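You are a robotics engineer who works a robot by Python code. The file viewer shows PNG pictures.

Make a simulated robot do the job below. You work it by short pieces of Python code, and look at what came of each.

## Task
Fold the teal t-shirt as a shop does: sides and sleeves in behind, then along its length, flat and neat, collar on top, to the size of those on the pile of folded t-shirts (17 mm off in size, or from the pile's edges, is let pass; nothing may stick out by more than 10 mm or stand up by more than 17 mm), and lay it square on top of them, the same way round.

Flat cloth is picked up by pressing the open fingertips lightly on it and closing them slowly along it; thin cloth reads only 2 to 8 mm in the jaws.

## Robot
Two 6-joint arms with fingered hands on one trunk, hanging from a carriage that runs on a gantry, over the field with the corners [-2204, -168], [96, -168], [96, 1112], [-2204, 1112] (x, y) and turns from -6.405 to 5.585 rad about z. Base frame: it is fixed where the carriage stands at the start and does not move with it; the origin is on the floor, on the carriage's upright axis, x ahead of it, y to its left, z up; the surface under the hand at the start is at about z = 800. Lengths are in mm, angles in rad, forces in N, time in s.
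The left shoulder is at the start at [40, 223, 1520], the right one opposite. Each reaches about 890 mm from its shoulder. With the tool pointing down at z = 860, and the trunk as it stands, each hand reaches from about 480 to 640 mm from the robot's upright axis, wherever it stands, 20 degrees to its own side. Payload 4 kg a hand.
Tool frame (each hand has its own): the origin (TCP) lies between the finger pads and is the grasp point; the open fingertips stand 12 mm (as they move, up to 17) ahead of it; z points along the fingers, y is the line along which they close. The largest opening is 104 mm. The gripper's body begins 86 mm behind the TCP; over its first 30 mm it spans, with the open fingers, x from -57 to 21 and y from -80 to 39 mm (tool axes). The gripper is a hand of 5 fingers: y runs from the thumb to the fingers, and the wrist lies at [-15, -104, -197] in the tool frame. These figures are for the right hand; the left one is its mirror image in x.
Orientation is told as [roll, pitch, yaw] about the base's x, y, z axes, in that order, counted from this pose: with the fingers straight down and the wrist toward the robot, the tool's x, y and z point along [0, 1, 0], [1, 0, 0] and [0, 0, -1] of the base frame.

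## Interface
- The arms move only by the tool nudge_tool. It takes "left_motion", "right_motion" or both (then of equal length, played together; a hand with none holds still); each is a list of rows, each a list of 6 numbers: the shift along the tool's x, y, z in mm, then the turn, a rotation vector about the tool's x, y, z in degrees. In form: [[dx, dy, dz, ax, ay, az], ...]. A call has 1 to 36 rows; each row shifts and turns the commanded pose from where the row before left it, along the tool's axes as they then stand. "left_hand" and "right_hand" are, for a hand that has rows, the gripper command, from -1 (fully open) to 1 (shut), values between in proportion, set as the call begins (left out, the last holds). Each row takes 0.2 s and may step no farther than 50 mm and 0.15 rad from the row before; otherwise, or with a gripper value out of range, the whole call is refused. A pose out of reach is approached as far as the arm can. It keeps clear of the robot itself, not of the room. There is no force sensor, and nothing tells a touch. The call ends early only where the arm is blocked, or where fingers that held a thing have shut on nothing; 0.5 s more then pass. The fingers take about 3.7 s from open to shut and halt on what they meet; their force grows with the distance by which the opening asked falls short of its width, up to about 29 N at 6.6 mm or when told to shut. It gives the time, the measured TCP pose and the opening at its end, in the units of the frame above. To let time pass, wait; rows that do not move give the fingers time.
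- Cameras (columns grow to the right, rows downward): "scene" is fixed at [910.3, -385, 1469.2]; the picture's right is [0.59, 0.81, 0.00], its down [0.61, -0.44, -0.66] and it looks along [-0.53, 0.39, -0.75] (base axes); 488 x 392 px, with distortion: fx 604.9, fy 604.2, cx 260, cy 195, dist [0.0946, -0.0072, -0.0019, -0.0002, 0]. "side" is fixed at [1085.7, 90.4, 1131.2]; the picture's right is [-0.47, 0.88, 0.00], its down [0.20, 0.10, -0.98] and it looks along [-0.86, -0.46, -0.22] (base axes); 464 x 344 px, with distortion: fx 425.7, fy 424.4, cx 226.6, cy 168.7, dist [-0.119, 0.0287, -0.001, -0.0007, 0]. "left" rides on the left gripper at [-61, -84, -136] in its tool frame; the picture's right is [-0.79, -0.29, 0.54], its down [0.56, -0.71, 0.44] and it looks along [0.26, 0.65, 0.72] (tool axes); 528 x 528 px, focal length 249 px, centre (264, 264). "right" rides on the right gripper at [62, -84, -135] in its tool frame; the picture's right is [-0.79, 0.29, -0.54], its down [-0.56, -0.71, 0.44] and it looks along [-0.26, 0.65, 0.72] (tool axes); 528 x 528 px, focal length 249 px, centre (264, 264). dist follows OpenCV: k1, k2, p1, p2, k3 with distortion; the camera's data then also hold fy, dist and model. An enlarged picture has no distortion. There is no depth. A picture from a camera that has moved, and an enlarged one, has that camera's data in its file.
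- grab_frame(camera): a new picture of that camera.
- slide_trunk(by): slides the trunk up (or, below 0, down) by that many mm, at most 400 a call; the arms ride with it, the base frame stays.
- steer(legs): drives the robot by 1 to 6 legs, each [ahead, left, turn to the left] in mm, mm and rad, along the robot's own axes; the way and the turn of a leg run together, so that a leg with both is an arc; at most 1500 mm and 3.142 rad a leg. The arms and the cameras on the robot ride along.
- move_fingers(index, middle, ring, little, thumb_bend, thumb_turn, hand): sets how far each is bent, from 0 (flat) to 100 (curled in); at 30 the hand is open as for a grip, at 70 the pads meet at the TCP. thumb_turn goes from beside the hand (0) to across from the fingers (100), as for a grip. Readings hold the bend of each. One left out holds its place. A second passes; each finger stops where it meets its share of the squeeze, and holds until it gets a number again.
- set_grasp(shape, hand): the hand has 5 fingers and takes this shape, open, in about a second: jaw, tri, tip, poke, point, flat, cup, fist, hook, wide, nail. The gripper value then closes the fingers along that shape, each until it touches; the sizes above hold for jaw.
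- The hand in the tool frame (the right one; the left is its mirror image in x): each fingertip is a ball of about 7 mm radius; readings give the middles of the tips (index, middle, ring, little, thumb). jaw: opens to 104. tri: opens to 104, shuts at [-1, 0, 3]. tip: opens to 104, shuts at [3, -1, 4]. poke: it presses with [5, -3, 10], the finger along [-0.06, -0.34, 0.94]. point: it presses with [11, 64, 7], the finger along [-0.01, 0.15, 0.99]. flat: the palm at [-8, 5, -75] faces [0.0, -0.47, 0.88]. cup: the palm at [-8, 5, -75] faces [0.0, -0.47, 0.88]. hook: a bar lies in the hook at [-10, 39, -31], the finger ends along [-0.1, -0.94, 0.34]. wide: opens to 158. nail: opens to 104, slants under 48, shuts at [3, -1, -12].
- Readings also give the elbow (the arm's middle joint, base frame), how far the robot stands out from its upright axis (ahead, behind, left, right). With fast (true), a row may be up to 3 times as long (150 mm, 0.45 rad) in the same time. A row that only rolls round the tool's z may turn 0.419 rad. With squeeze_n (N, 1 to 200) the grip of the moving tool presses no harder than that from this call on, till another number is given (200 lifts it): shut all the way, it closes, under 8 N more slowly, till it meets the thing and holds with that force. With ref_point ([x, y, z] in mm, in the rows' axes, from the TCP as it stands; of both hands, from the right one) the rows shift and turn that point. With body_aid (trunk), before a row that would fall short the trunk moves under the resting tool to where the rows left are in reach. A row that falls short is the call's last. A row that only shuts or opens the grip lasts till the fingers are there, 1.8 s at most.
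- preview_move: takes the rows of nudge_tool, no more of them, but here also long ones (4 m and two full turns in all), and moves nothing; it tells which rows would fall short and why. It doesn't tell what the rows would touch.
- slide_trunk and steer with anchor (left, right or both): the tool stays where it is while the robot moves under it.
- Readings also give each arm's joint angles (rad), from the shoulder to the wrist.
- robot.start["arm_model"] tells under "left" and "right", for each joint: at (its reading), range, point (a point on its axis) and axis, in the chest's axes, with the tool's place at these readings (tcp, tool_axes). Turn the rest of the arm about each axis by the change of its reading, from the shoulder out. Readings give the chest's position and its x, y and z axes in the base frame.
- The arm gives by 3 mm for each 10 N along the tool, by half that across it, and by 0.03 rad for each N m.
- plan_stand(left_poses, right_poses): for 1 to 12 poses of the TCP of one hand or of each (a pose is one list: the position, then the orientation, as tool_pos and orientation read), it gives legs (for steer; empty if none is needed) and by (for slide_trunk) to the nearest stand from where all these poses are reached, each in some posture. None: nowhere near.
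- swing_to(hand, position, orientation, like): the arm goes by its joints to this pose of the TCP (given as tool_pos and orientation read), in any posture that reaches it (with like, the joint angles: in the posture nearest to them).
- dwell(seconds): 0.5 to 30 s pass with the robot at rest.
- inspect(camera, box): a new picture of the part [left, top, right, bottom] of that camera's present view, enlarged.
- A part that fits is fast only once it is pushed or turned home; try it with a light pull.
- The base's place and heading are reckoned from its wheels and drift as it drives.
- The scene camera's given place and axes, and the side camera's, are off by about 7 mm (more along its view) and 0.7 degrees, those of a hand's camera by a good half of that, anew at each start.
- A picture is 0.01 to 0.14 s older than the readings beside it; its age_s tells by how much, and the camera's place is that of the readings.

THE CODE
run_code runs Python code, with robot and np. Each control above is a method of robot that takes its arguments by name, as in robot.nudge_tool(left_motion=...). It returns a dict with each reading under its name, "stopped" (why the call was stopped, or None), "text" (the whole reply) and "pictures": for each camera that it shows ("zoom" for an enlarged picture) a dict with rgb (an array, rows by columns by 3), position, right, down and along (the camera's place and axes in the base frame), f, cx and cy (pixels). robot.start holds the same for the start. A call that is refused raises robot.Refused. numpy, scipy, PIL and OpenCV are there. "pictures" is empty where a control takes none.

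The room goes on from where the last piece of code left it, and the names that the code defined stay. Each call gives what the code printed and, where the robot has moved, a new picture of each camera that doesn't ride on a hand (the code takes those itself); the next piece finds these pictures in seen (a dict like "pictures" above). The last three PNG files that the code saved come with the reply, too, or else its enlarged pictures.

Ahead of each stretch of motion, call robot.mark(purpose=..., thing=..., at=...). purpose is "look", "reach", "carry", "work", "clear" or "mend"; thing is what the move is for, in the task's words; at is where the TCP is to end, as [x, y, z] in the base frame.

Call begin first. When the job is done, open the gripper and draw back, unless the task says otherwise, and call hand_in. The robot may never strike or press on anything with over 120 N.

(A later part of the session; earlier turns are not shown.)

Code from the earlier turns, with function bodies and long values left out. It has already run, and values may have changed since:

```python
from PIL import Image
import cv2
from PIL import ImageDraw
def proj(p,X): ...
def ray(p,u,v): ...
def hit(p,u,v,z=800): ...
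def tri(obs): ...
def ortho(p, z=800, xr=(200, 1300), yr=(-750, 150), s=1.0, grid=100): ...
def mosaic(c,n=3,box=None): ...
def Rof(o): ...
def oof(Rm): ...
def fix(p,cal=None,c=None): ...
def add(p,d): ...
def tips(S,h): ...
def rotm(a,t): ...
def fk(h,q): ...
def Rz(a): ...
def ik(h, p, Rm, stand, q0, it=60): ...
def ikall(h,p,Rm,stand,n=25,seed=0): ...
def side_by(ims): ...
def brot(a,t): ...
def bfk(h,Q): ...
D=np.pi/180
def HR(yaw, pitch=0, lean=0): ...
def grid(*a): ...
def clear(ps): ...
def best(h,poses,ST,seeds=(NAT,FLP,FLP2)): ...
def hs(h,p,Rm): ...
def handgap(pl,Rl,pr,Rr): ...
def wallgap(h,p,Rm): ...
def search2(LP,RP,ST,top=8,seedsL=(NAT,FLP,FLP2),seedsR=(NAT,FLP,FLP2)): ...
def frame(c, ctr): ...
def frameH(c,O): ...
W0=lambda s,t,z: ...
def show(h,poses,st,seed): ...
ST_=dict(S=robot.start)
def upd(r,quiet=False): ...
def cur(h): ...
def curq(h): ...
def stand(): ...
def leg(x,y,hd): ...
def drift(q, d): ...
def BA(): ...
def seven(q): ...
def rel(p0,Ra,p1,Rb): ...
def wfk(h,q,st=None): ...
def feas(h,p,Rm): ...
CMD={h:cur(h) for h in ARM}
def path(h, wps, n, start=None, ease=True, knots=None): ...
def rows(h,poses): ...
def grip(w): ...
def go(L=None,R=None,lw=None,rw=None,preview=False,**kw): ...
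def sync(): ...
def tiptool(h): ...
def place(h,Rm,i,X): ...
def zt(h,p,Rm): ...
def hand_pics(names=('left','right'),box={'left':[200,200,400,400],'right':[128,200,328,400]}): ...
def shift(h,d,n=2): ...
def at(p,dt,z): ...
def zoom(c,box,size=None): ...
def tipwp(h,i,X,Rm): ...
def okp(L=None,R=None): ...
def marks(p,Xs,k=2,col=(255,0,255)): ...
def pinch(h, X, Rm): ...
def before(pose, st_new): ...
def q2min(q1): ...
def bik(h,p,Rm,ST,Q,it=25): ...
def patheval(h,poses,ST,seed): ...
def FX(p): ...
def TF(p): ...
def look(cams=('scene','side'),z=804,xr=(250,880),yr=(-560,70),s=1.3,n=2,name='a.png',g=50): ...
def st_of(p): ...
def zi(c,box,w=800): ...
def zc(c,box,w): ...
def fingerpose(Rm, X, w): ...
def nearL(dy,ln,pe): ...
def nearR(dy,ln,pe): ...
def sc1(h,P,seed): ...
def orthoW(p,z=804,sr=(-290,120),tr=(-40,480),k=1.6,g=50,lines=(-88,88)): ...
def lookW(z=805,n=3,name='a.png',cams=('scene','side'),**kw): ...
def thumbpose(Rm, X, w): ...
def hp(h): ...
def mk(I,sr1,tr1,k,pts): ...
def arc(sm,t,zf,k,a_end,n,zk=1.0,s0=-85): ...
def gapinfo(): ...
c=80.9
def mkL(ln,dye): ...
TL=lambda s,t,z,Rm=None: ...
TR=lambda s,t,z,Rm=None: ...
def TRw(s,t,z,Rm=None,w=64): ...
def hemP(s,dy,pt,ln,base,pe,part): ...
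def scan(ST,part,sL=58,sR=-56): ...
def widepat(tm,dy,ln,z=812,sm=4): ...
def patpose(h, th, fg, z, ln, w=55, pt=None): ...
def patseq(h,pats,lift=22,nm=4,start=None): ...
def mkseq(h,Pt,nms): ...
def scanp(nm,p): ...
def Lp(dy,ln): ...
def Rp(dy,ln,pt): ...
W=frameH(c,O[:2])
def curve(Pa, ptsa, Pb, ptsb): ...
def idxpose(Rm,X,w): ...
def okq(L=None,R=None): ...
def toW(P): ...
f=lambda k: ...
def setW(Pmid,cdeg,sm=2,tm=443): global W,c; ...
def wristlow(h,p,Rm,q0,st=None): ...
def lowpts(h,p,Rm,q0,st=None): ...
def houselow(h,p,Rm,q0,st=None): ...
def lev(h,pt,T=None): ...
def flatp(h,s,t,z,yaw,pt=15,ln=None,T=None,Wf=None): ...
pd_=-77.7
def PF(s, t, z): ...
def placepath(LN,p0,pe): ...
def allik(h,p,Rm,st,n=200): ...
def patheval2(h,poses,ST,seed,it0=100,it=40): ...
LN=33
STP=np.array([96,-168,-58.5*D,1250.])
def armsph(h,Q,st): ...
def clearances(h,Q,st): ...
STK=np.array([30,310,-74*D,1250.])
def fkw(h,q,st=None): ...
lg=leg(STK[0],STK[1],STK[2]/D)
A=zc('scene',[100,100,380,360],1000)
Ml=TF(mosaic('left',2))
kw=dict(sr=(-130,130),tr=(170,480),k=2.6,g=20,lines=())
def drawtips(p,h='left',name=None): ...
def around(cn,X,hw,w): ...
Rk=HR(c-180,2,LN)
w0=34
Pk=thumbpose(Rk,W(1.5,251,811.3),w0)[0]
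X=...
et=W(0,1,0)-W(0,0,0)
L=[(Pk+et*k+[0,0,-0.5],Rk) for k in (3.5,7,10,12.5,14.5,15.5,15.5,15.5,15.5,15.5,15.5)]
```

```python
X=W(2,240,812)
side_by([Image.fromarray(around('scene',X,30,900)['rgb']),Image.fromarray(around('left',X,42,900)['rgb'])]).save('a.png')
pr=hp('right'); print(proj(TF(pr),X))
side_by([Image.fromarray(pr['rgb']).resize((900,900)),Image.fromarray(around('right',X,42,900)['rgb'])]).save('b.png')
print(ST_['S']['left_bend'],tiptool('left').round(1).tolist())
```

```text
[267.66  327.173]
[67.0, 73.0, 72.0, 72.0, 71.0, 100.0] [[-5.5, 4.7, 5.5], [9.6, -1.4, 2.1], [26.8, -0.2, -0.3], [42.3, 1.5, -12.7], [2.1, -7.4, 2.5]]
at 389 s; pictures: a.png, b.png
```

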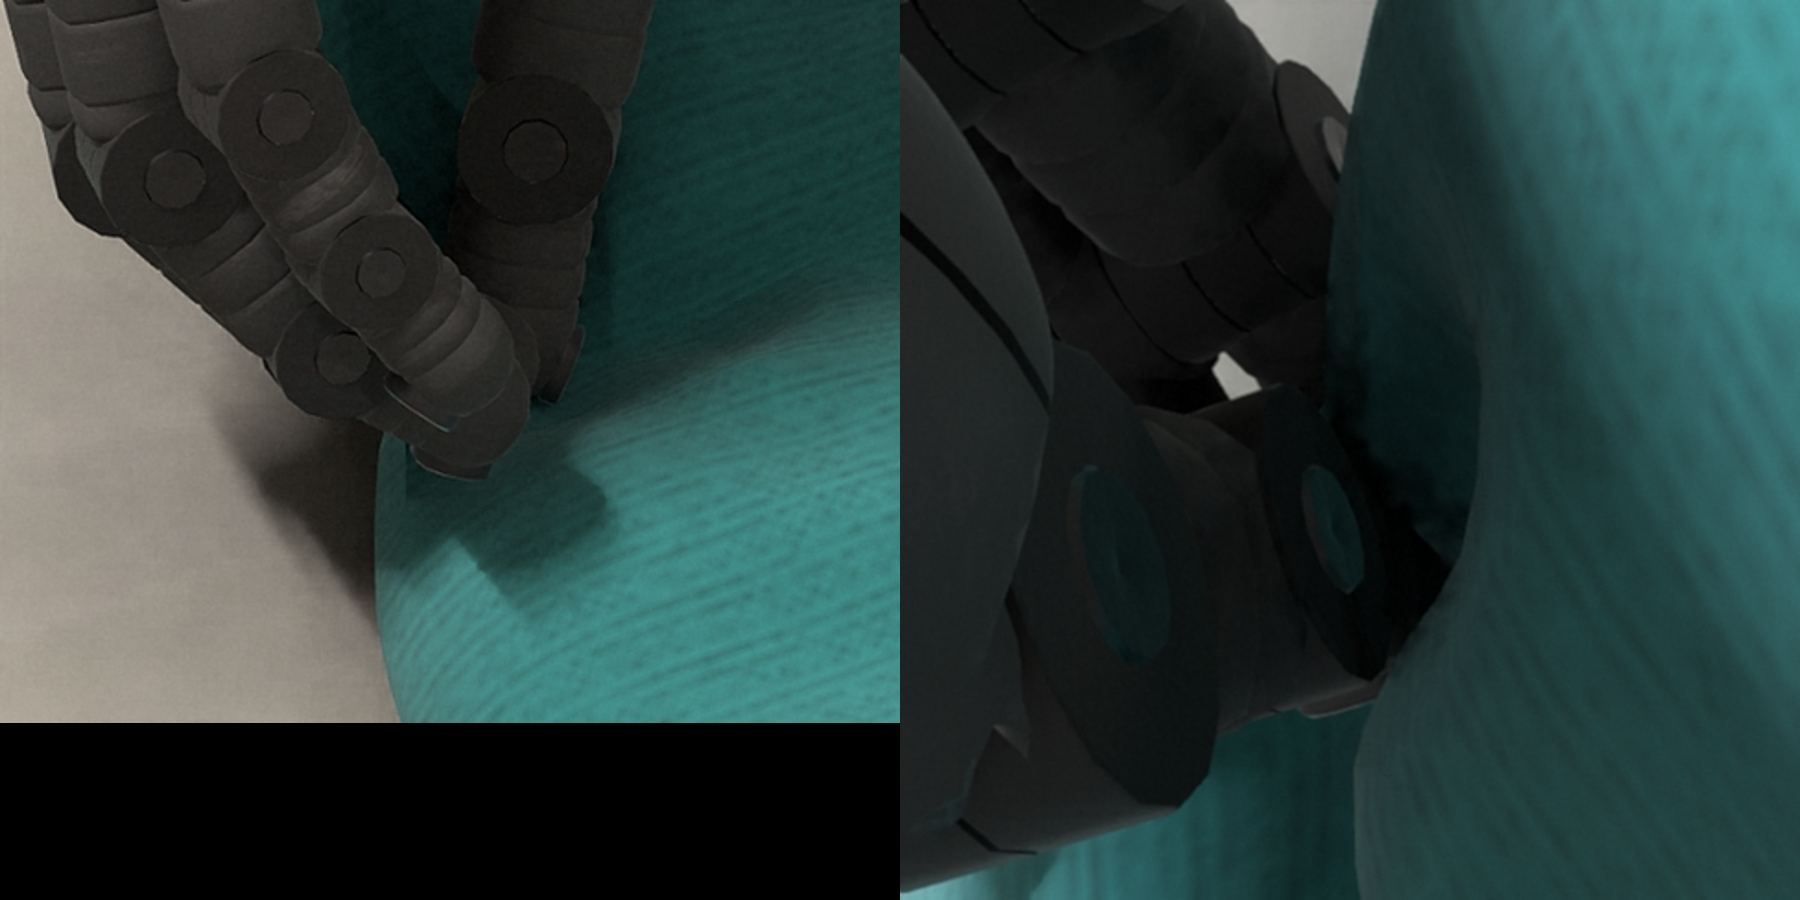

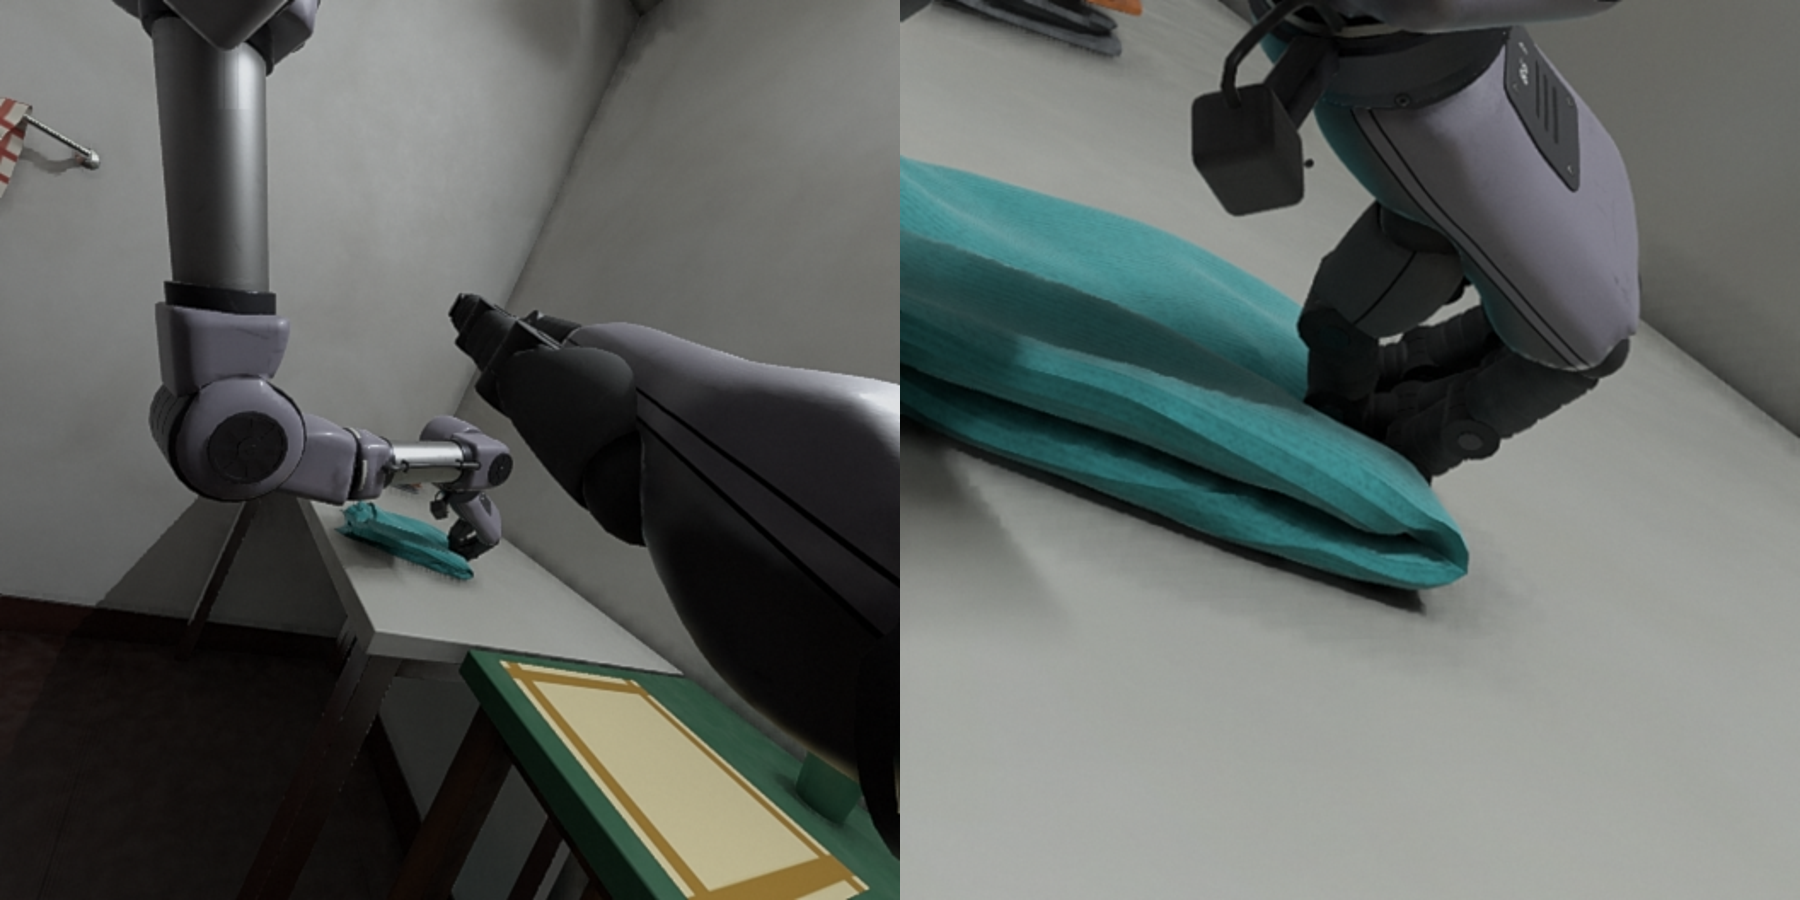

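```python
P0=CMD['left'][0]
L=path('left',[(P0+[0,0,15]+et*1,Rk),(P0+[0,0,38]+et*5,Rk)],6)
robot.mark(purpose='carry',thing='folded teal t-shirt',at=list(map(float,L[-1][0])))
go(L); gapinfo(); print(ST_['S']['left_bend'],tiptool('left').round(1).tolist())
X=CMD['left'][0]
def pv(X,hw=(60,45,70,45)):
    side_by([Image.fromarray(around('scene',X,hw[0],900)['rgb']),Image.fromarray(around('side',X,hw[1],900)['rgb'])]).save('a.png')
    side_by([Image.fromarray(around('left',X,hw[2],900)['rgb']),Image.fromarray(around('right',X,hw[3],900)['rgb'])]).save('b.png')
pv(X)
```

```text
t 390.6 stopped None base [29.8, 308.3, -1.288] chest [30.0, 309.4, 1250.0] hd -73.94
  left [483.9, -199.9, 852.0] [  33.2   -1.8 -109.6] w 0.0 q [ 0.31 -0.01  1.66 -0.   -1.1  -0.81]
  right [54.1, 142.0, 964.8] [ 15.8 -47.8 -28.1] w 96.0 q [-1.02 -0.04  2.38 -1.56  1.05  1.56]
   left meas-cmd [-0.  -0.1 -0. ] [ 0.2 -0.2 -0.2] tips [[480.7, -204.0, 844.5], [493.6, -200.9, 855.7], [505.1, -206.7, 866.9], [489.3, -194.0, 850.8]]
left thumb-index 14.6 thumb-middle 9.5 0.0
right thumb-index 50.6 thumb-middle 74.8 96.0
[67.0, 72.0, 72.0, 72.0, 71.0, 100.0] [[-5.5, 4.7, 5.5], [10.0, -2.2, 2.0], [26.8, -0.2, -0.3], [42.3, 1.5, -12.7], [2.1, -7.4, 2.5]]
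at 391 s; pictures: scene, side, a.png, b.png
```

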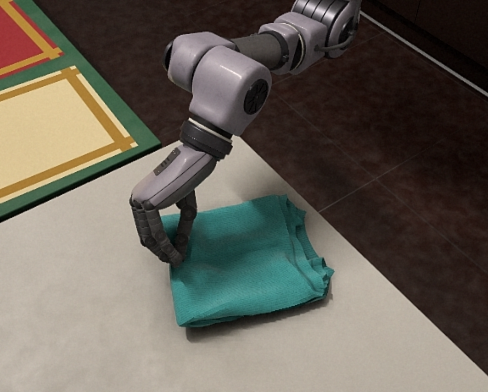

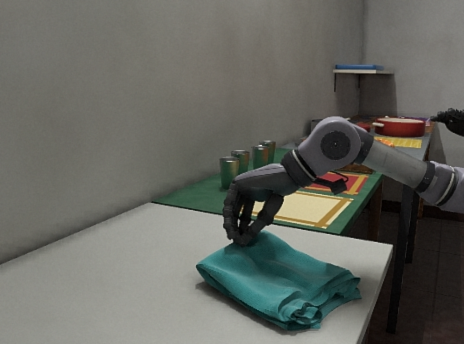

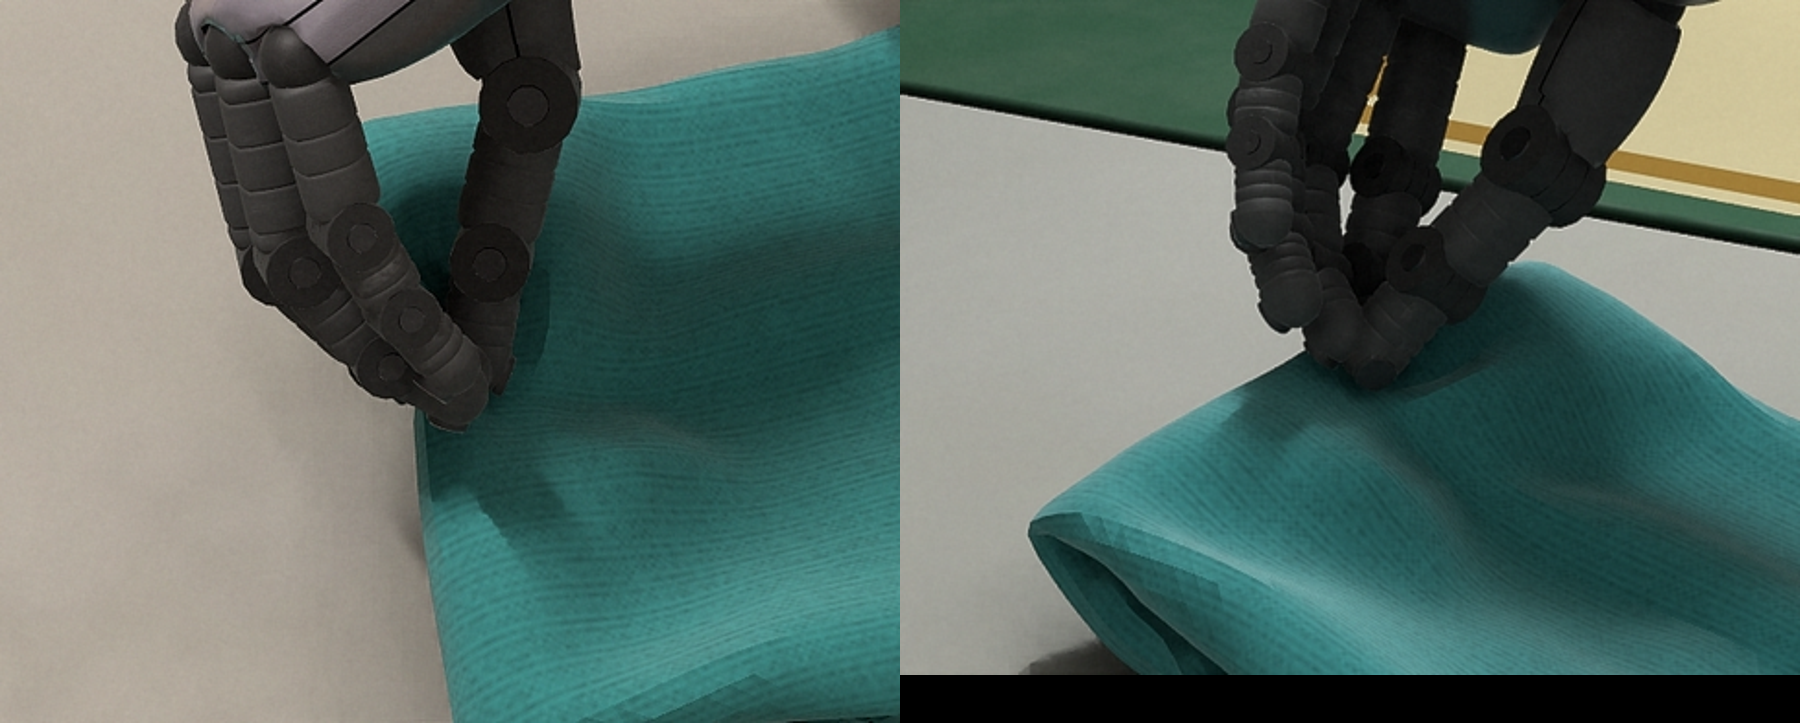

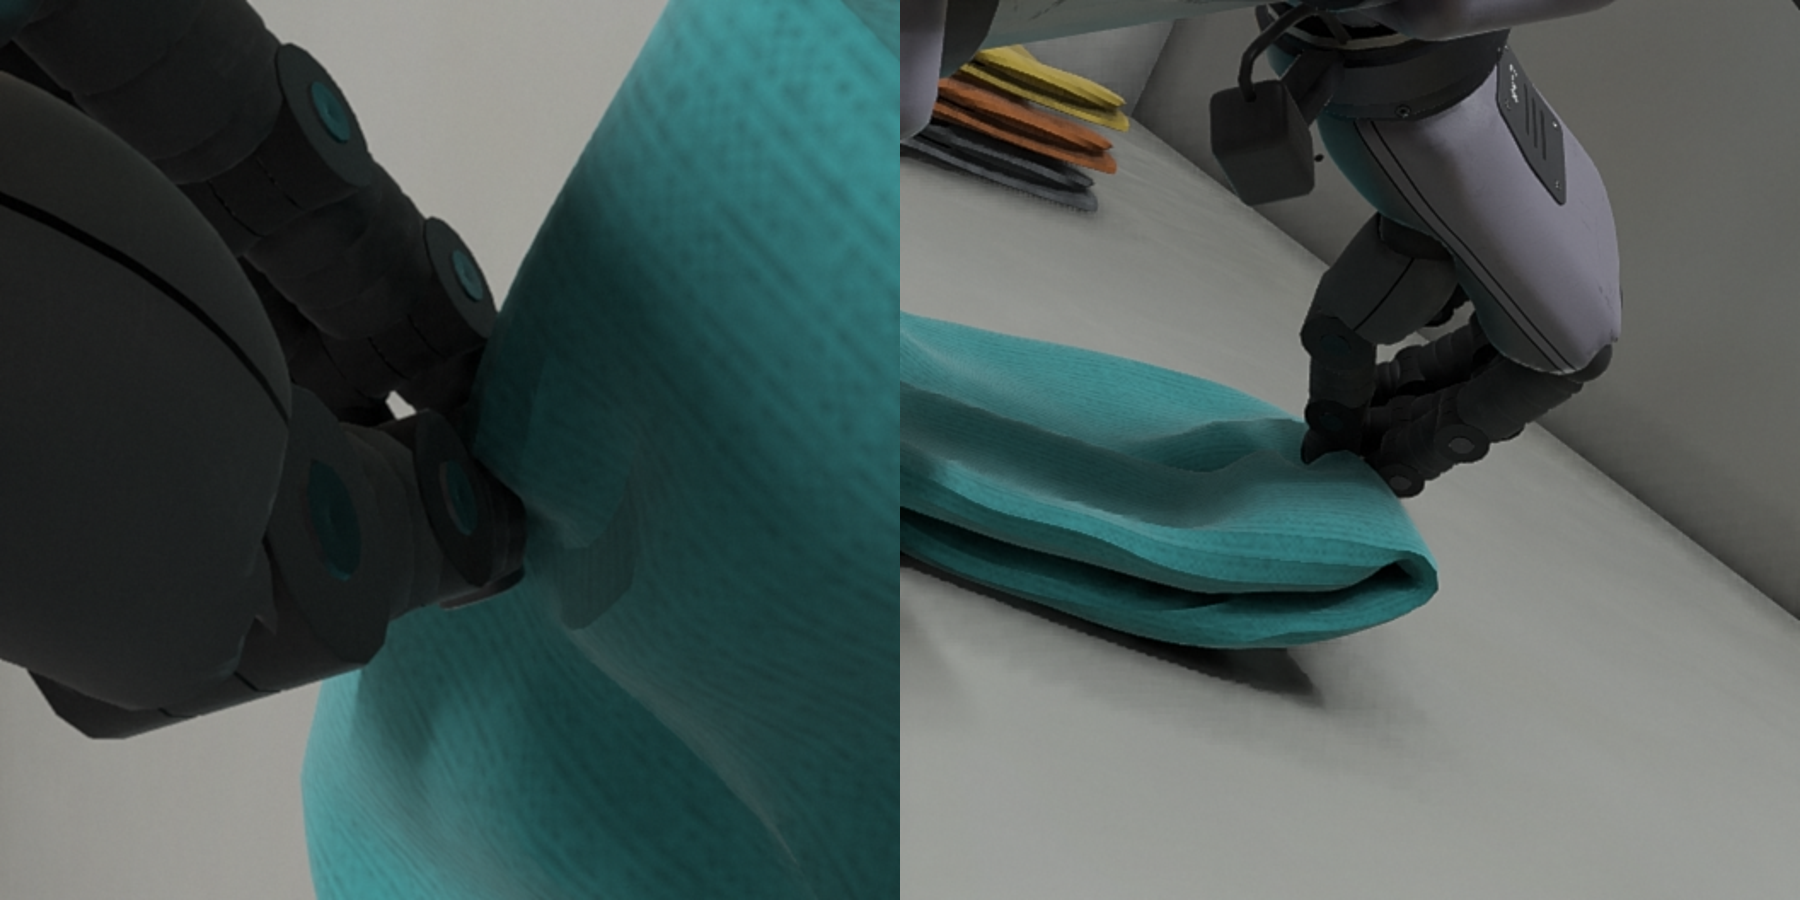

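```python
L=path('left',[(W(0,262,905),HR(c-180,4,LN)),(W(0,290,960),HR(c-180,6,LN)),(W(2,322,1005),HR(c-180,8,LN))],16)
show('left',[L[-1]],stand(),curq('left'))
if okp(L):
    robot.mark(purpose='carry',thing='folded teal t-shirt',at=list(map(float,L[-1][0])))
    go(L); gapinfo(); print(ST_['S']['left_bend'],tiptool('left').round(1).tolist())
    pv(W(0,350,905),(130,95,200,100))
```

```text
l [ 511. -129. 1005.] q [ 0.3   0.27  2.15  0.26 -1.48 -0.61] err 0.0 marg 0.36 sv 68 cl 72
t 394.2 stopped None base [29.8, 308.3, -1.288] chest [30.1, 309.4, 1250.0] hd -73.94
  left [511.1, -130.1, 1005.1] [  32.9   -8.  -109.6] w 0.0 q [ 0.3   0.27  2.15  0.26 -1.48 -0.61]
  right [54.2, 142.1, 964.8] [ 15.8 -47.8 -28.1] w 96.0 q [-1.02 -0.04  2.38 -1.56  1.05  1.56]
   left meas-cmd [ 0.2 -0.7  0.1] [ 0.   0.1 -0.2] tips [[507.6, -134.9, 998.2], [520.9, -130.7, 1008.5], [532.9, -135.5, 1019.7], [516.5, -124.4, 1003.1]]
left thumb-index 14.6 thumb-middle 9.5 0.0
right thumb-index 50.6 thumb-middle 74.8 96.0
[67.0, 72.0, 72.0, 72.0, 71.0, 100.0] [[-5.5, 4.7, 5.5], [10.0, -2.2, 2.0], [26.8, -0.2, -0.3], [42.3, 1.5, -12.7], [2.1, -7.4, 2.5]]
at 395 s; pictures: scene, side, a.png, b.png
```

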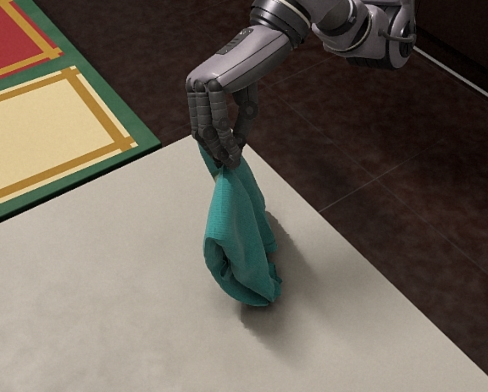

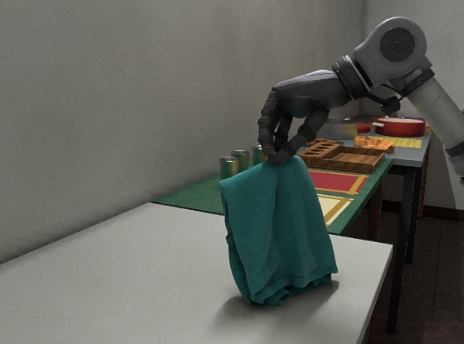

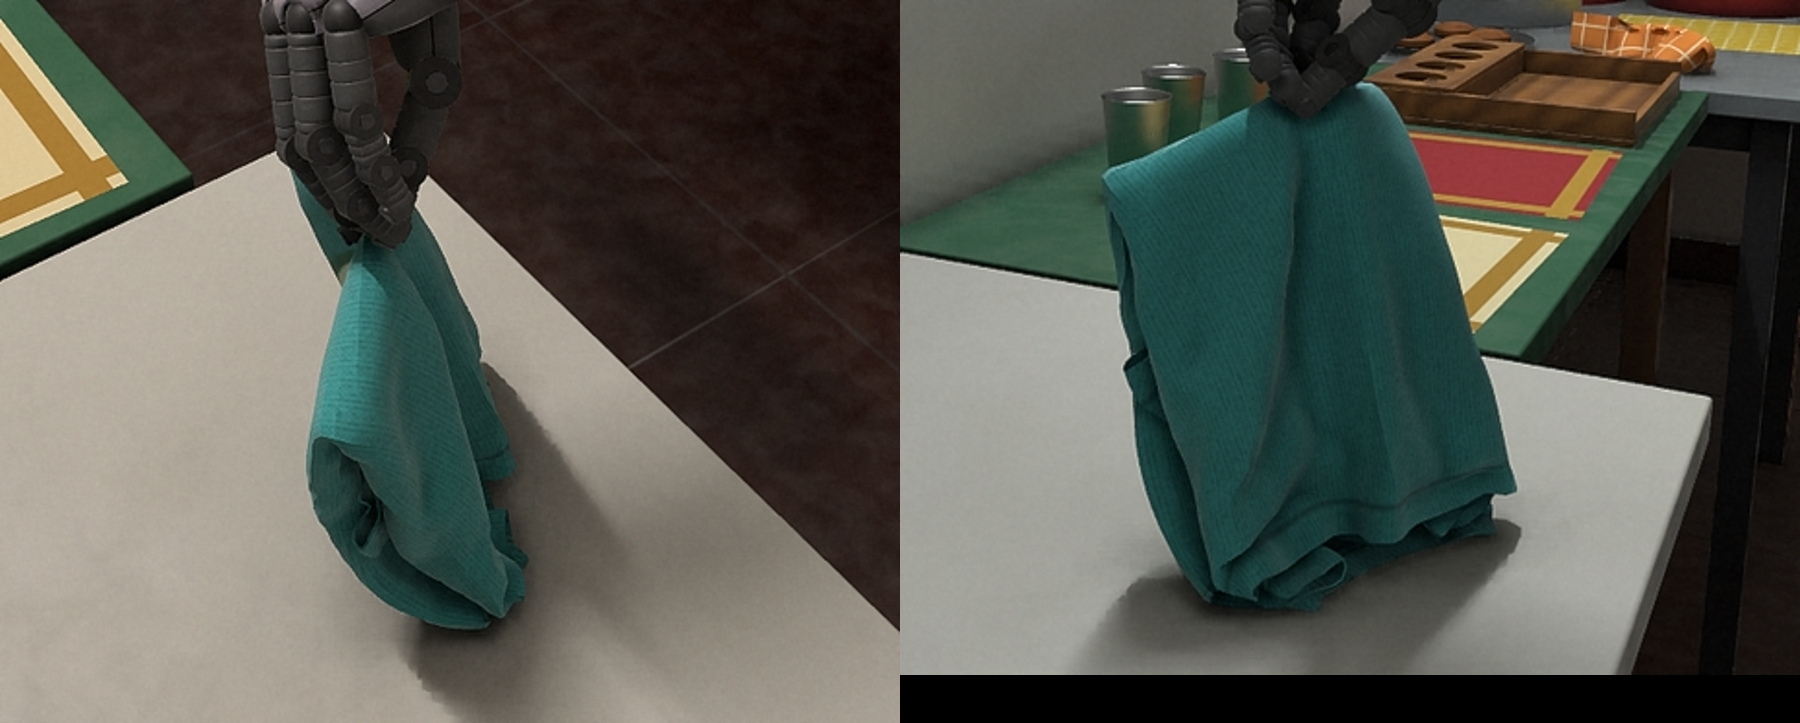

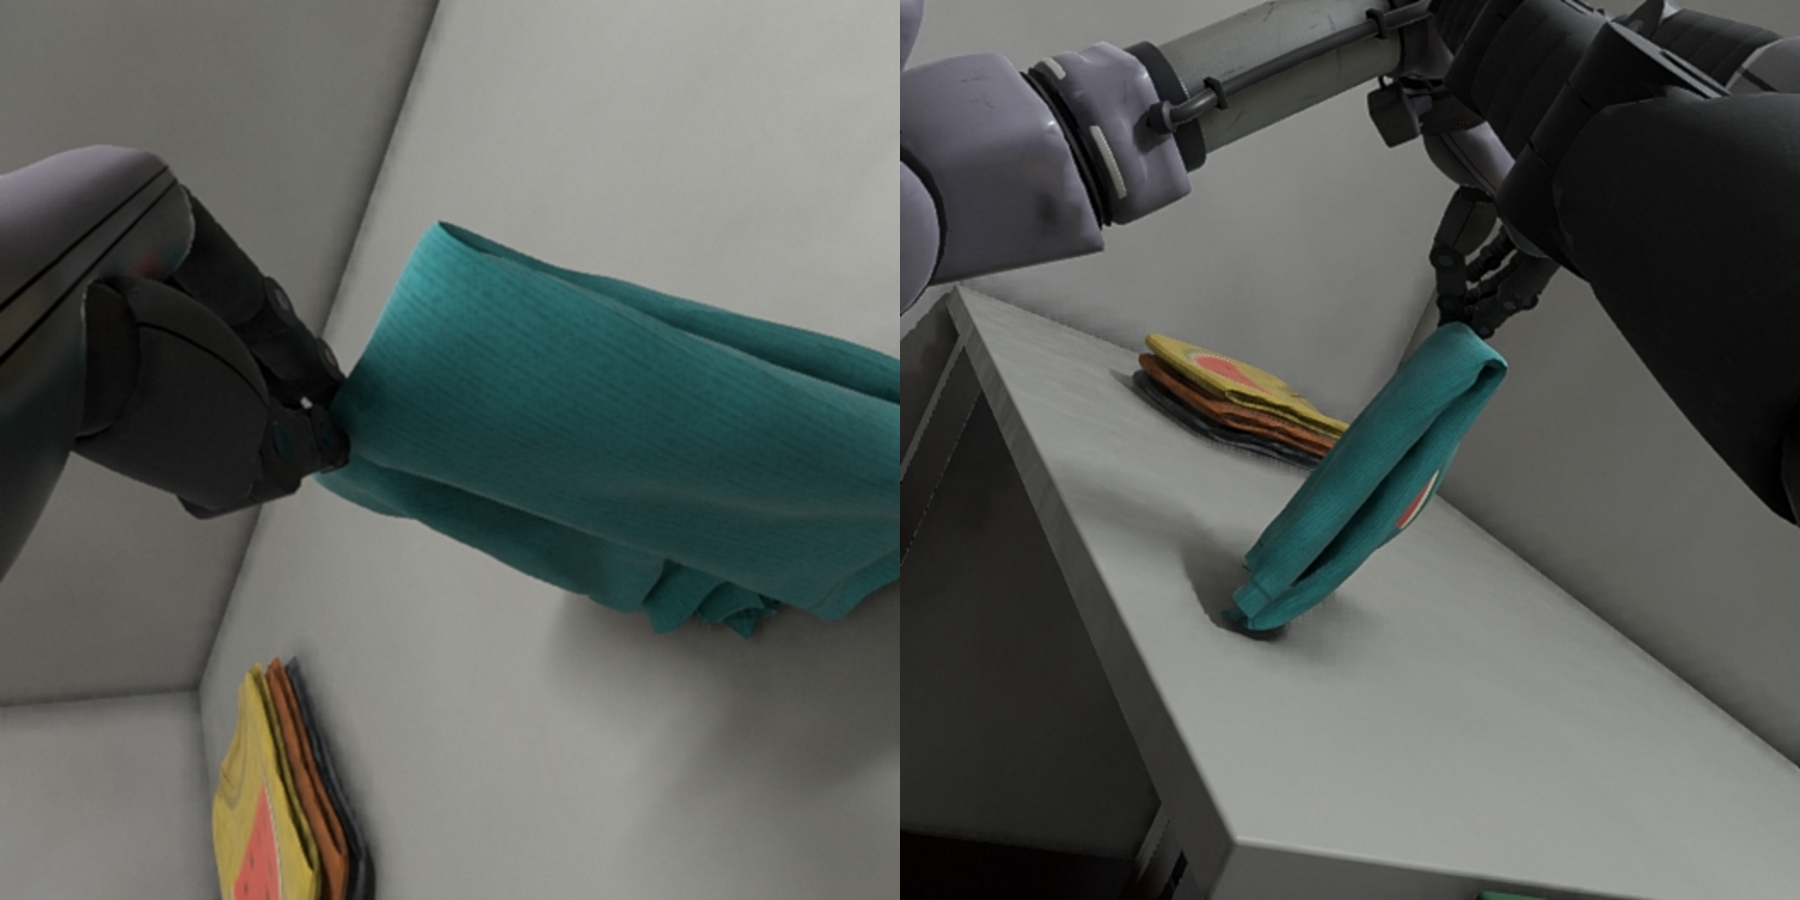

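```python
tgt=(PF(0,205,1112),HR(pd_,20,LN)); tb=before(tgt,STP); print(tb[0].round())
P0=CMD['left'][0]
L=path('left',[(P0+[12,4,50],HR(c-180,10,LN)),(P0+[110,-4,98],HR(c-180+4,13,LN)),tb],26)
show('left',L[4::5]+[L[-1]],stand(),curq('left'))
if okp(L):
    robot.mark(purpose='carry',thing='folded teal t-shirt, to the pile',at=list(map(float,tgt[0])))
    go(L); gapinfo(); print(ST_['S']['left_bend'],tiptool('left').round(1).tolist())
    X=CMD['left'][0]-[0,0,120]
    side_by([Image.fromarray(hp('left')['rgb']).resize((900,900),Image.BICUBIC),Image.fromarray(around('right',X,70,900)['rgb'])]).save('a.png')
```

```text
[ 914. -124. 1112.]
  l [ 531. -126. 1066.] q [ 0.4   0.42  2.19  0.39 -1.55 -0.49] err 0.1 marg 0.32 sv 58 cl 102
  l [ 624. -133. 1103.] q [ 0.47  0.71  2.01  0.62 -1.36 -0.39] err 0.0 marg 0.51 sv 61 cl 162
  l [ 726. -133. 1109.] q [ 0.53  0.85  1.74  0.74 -1.15 -0.46] err 0.0 marg 0.78 sv 68 cl 200
  l [ 825. -130. 1111.] q [ 0.71  0.86  1.37  0.82 -1.04 -0.69] err 0.0 marg 0.97 sv 70 cl 229
  l [ 903. -125. 1112.] q [ 0.99  0.82  0.93  0.85 -0.97 -0.98] err 0.0 marg 0.90 sv 50 cl 276
  l [ 914. -124. 1112.] q [ 1.05  0.81  0.84  0.85 -0.95 -1.05] err 0.0 marg 0.80 sv 43 cl 289
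t 400.6 stopped None base [29.8, 308.3, -1.288] chest [30.1, 309.3, 1250.0] hd -73.94
  left [915.0, -125.7, 1112.8] [ 33.1 -20.  -93.4] w 0.0 q [ 1.07  0.81  0.82  0.85 -0.95 -1.06]
  right [54.2, 141.9, 964.8] [ 15.8 -47.8 -28.1] w 96.0 q [-1.02 -0.04  2.38 -1.56  1.05  1.56]
   left meas-cmd [ 0.7 -1.7  0.8] [-0.  -0.1 -0.2] tips [[913.0, -132.6, 1107.3], [924.7, -122.9, 1115.6], [937.6, -121.7, 1126.7], [918.5, -119.3, 1109.4]]
left thumb-index 14.6 thumb-middle 9.5 0.0
right thumb-index 50.6 thumb-middle 74.8 96.0
[67.0, 72.0, 72.0, 72.0, 71.0, 100.0] [[-5.5, 4.7, 5.5], [10.0, -2.2, 2.0], [26.8, -0.2, -0.3], [42.3, 1.5, -12.7], [2.1, -7.4, 2.5]]
at 401 s; pictures: scene, side, a.png
```

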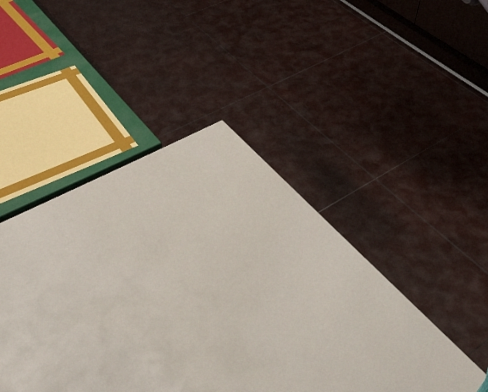

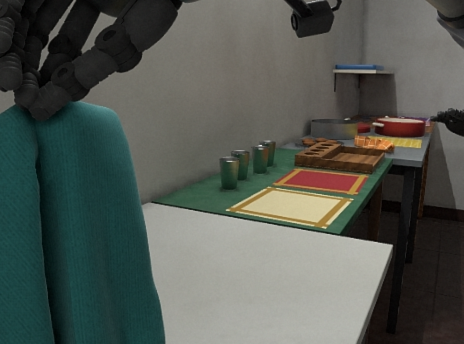

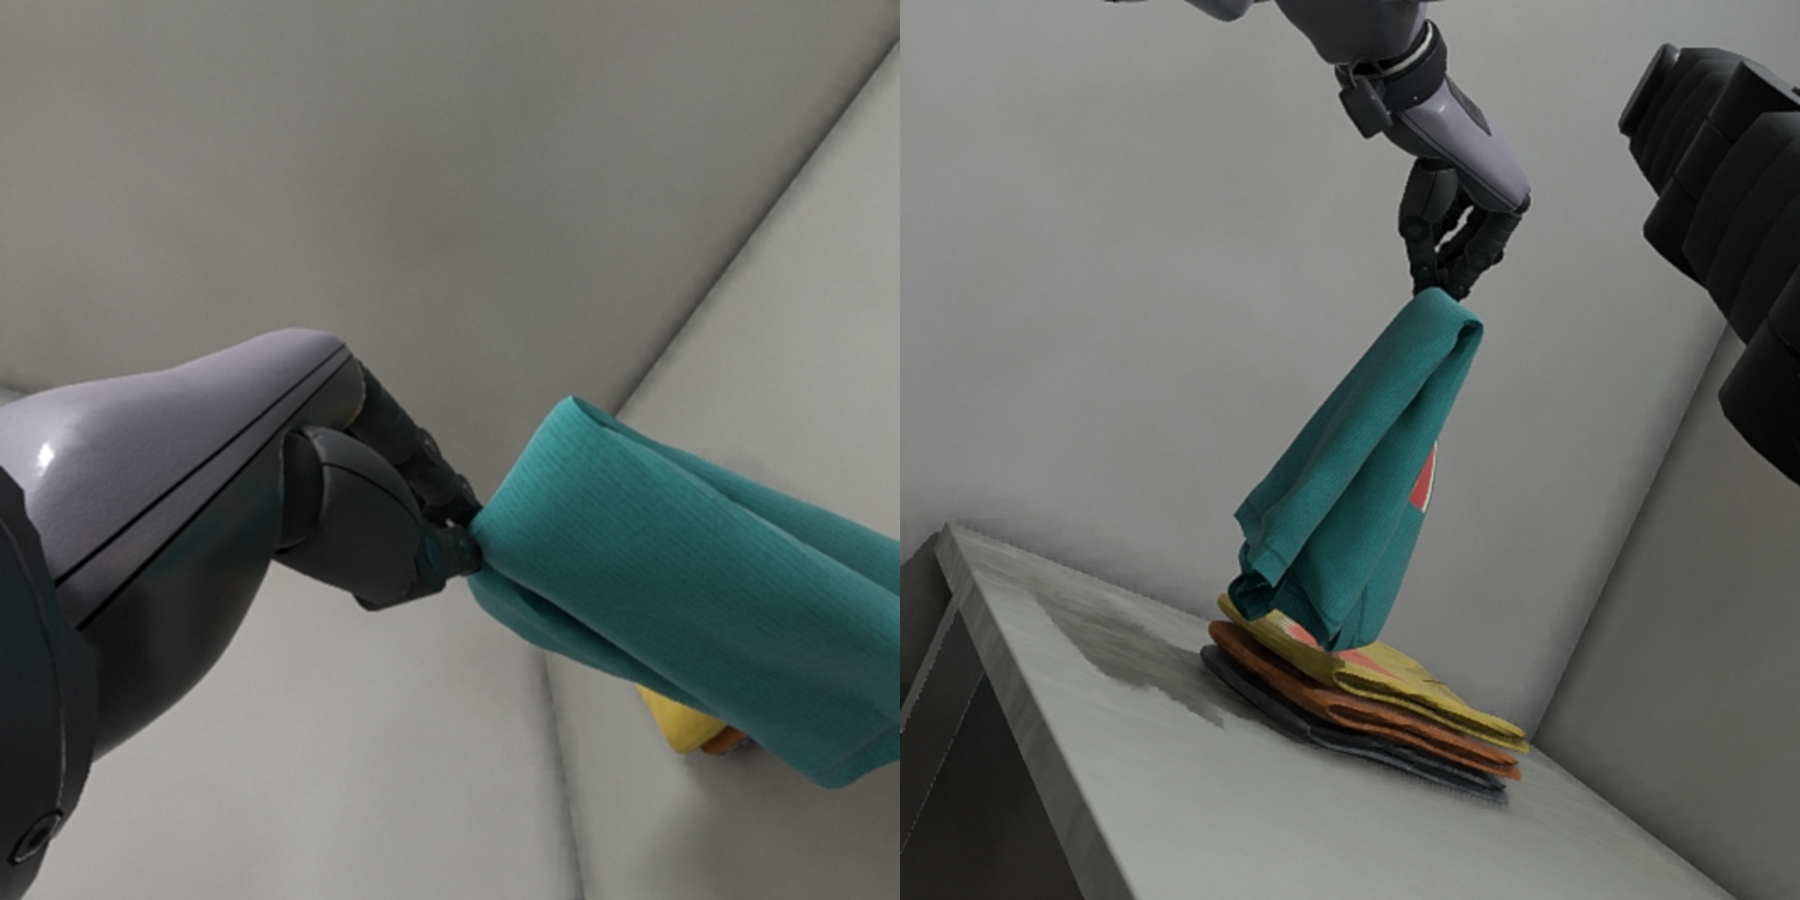

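```python
Z=around('right',X,70,900)
def onx(p,u_,v_,x):
    o=p['position']; d=hit(p,u_,v_,o[2]-100)-o if False else (p['along']+p['right']*(u_-p['cx'])/p['f']+p['down']*(v_-p['cy'])/p['f'])
    return o+d*(x-o[0])/d[0]
for x in (850,900,950): print(x,onx(Z,440,652,x).round())
zb=min(onx(Z,440,652,x)[2] for x in (850,900))
lg=leg(STP[0],STP[1],STP[2]/D); print(lg,zb)
# clearance of the tucked right arm along the way
s0=stand(); print([ [round(float(a[0])) for a in clearances('right',curq('right')[None],s0+(STP-s0)*k)[:3]] for k in (0,.5,.8,1)])
```

```text
850 [ 850. -145.  874.]
900 [ 900. -166.  867.]
950 [ 950. -187.  860.]
[464.7588314501572, -132.54390927788944, 0.26952856198110964] 867.1722123204447
[[635, 103, 491], [405, 103, 274], [269, 103, 150], [169, 103, 60]]
at 405 s; pictures: 1394_zoom.png
```

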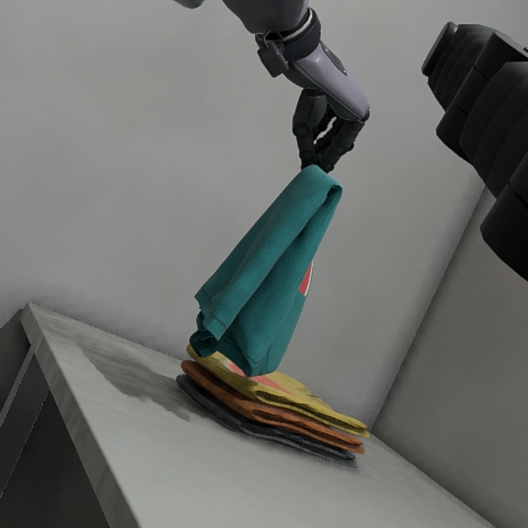

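```python
robot.mark(purpose='carry',thing='folded teal t-shirt, to the pile',at=list(map(float,tgt[0])))
lg=leg(95.5,-166.5,STP[2]/D)
r=upd(robot.steer(legs=[lg])); sync(); gapinfo()
X=CMD['left'][0]-[0,40,140]+[0,80,0]
Z=around('right',X,62,1000); Pl=TF(hp('left'))
side_by([Image.fromarray(Pl['rgb']).resize((900,900),Image.BICUBIC),Image.fromarray(Z['rgb'])]).save('a.png')
```

```text
t 408.4 stopped None base [97.6, -166.7, -1.011] chest [96.3, -164.0, 1250.0] hd -57.71
  left [1067.5, -334.1, 1112.8] [ 33.2 -20.  -77.1] w 0.0 q [ 1.06  0.81  0.83  0.85 -0.95 -1.06]
  right [166.3, -318.0, 964.8] [ 15.8 -47.8 -11.8] w 96.0 q [-1.02 -0.04  2.38 -1.56  1.05  1.56]
left thumb-index 14.6 thumb-middle 9.5 0.0
right thumb-index 50.6 thumb-middle 74.8 96.0
at 409 s; pictures: scene, side, a.png
```

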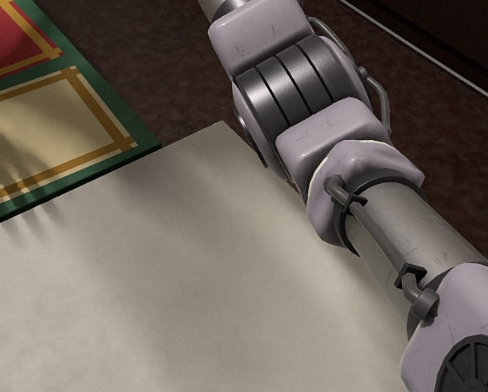

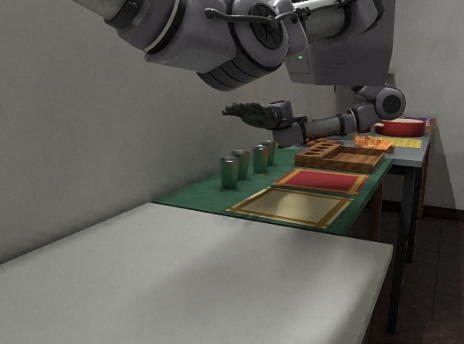

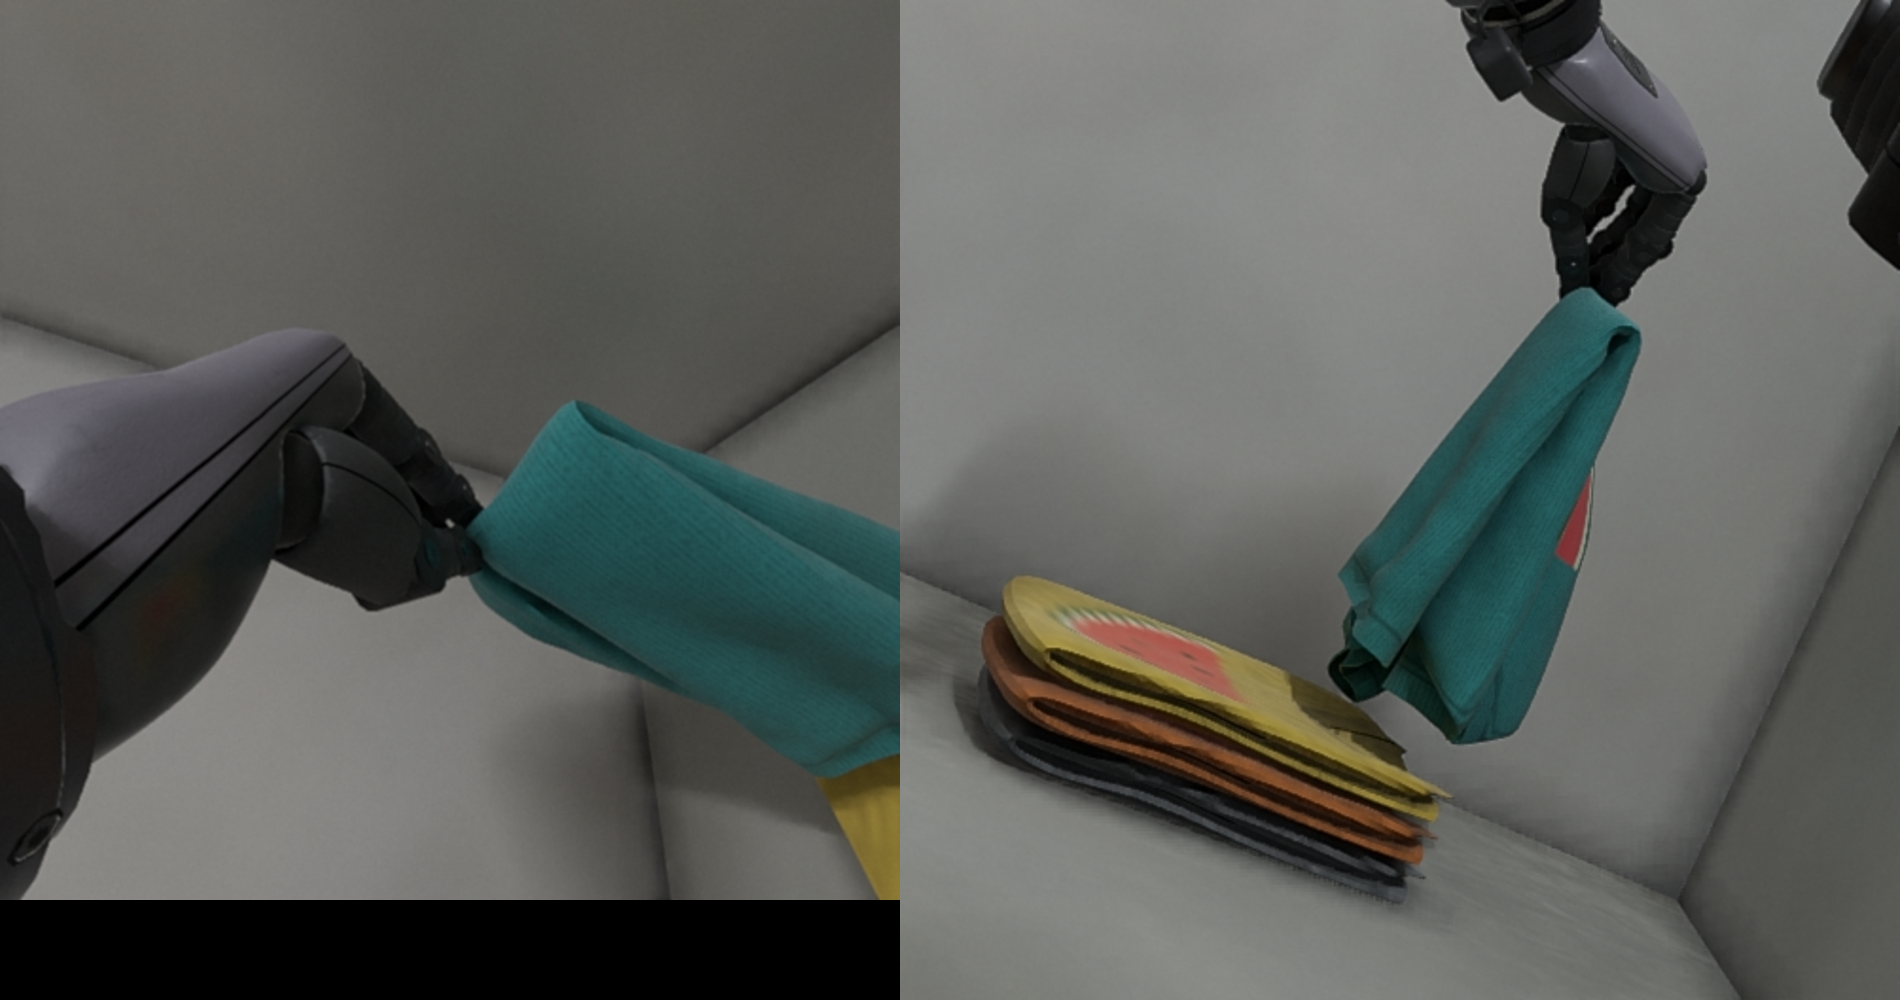

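```python
def sideP(p,s=0,tr=(-60,300),zr=(790,1140),k=2.6,g=20):
    ts=np.arange(tr[0],tr[1],1/k); zs=np.arange(zr[1],zr[0],-1/k); T,Zz=np.meshgrid(ts,zs)
    O=PF(s,0,0); e_=PF(s,1,0)-O
    uv=proj(p,O+T[...,None]*e_+Zz[...,None]*np.array([0,0,1.])).astype(np.float32)
    I=Image.fromarray(cv2.remap(np.ascontiguousarray(p['rgb']),uv[...,0]-0.5,uv[...,1]-0.5,cv2.INTER_CUBIC)); d=ImageDraw.Draw(I,'RGBA')
    for t in range(int(np.ceil(tr[0]/g)*g),tr[1]+1,g):
        q=(t-tr[0])*k; d.line([(q,0),(q,I.height)],fill=(255,255,0,60)); d.text((q+2,2),str(t),fill=(255,255,0,255))
    for z in range(int(np.ceil(zr[0]/g)*g),zr[1]+1,g):
        r_=(zr[1]-z)*k; d.line([(0,r_),(I.width,r_)],fill=(255,255,0,60)); d.text((2,r_+1),str(z),fill=(255,255,0,255))
    return I
def toP(X):
    X=np.asarray(X,float); O=PF(0,0,0); return np.stack([(X-O)@(PF(1,0,0)-O),(X-O)@(PF(0,1,0)-O),X[...,2]],-1)
im=drawtips(Z); d=ImageDraw.Draw(im)
for P in [(935,-178,850),(975,-360,848),(1105,-138,850),(1148,-320,848),(1015,-374,850),(1110,-351,850),ps1,ps2,ps4]:
    u_,v_=proj(Z,np.array(P,float)); d.ellipse([u_-3,v_-3,u_+3,v_+3],fill='blue')
side_by([im,sideP(Z)]).save('a.png'); print(toP(CMD['left'][0]),toP(Z['position']))
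Z2=around('right',PF(-20,100,835),42,1500); im=Image.fromarray(Z2['rgb']); d=ImageDraw.Draw(im)
for P in [(935,-178,850),(975,-360,848),(1105,-138,850),(1148,-320,848),(1015,-374,850),(1110,-351,850),ps1,ps2,ps4]:
    u_,v_=proj(Z2,np.array(P,float)); d.ellipse([u_-4,v_-4,u_+4,v_+4],fill='blue')
im.crop((0,300,1500,1200)).save('b.png')
```

```text
Traceback (most recent call last):
  File "code197", line 15, in <module>
    for P in [(935,-178,850),(975,-360,848),(1105,-138,850),(1148,-320,848),(1015,-374,850),(1110,-351,850),ps1,ps2,ps4]:
                                                                                                            ^^^
NameError: name 'ps1' is not defined
at 409 s; pictures: none, as the robot has not moved
```

```python
PP=np.array([(935,-178,850),(975,-360,848),(1105,-138,850),(1148,-320,848),(1015,-374,850),(1110,-351,850),(1069.6,-227.8,856),(1048,-237.3,855),(1026.5,-203.8,854)],float)
im=drawtips(Z); d=ImageDraw.Draw(im)
for P in PP:
    u_,v_=proj(Z,P); d.ellipse([u_-3,v_-3,u_+3,v_+3],fill='blue')
side_by([im,sideP(Z)]).save('a.png'); print(toP(CMD['left'][0]),toP(Z['position']))
Z2=around('right',PF(-20,100,835),42,1500); im=Image.fromarray(Z2['rgb']); d=ImageDraw.Draw(im)
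for P in PP:
    u_,v_=proj(Z2,P); d.ellipse([u_-4,v_-4,u_+4,v_+4],fill='blue')
im.crop((0,300,1500,1200)).save('b.png')
```

```text
[   7.191  189.993 1112.8  ] [-1011.535  -103.935  1001.505]
at 410 s; pictures: a.png, b.png
```

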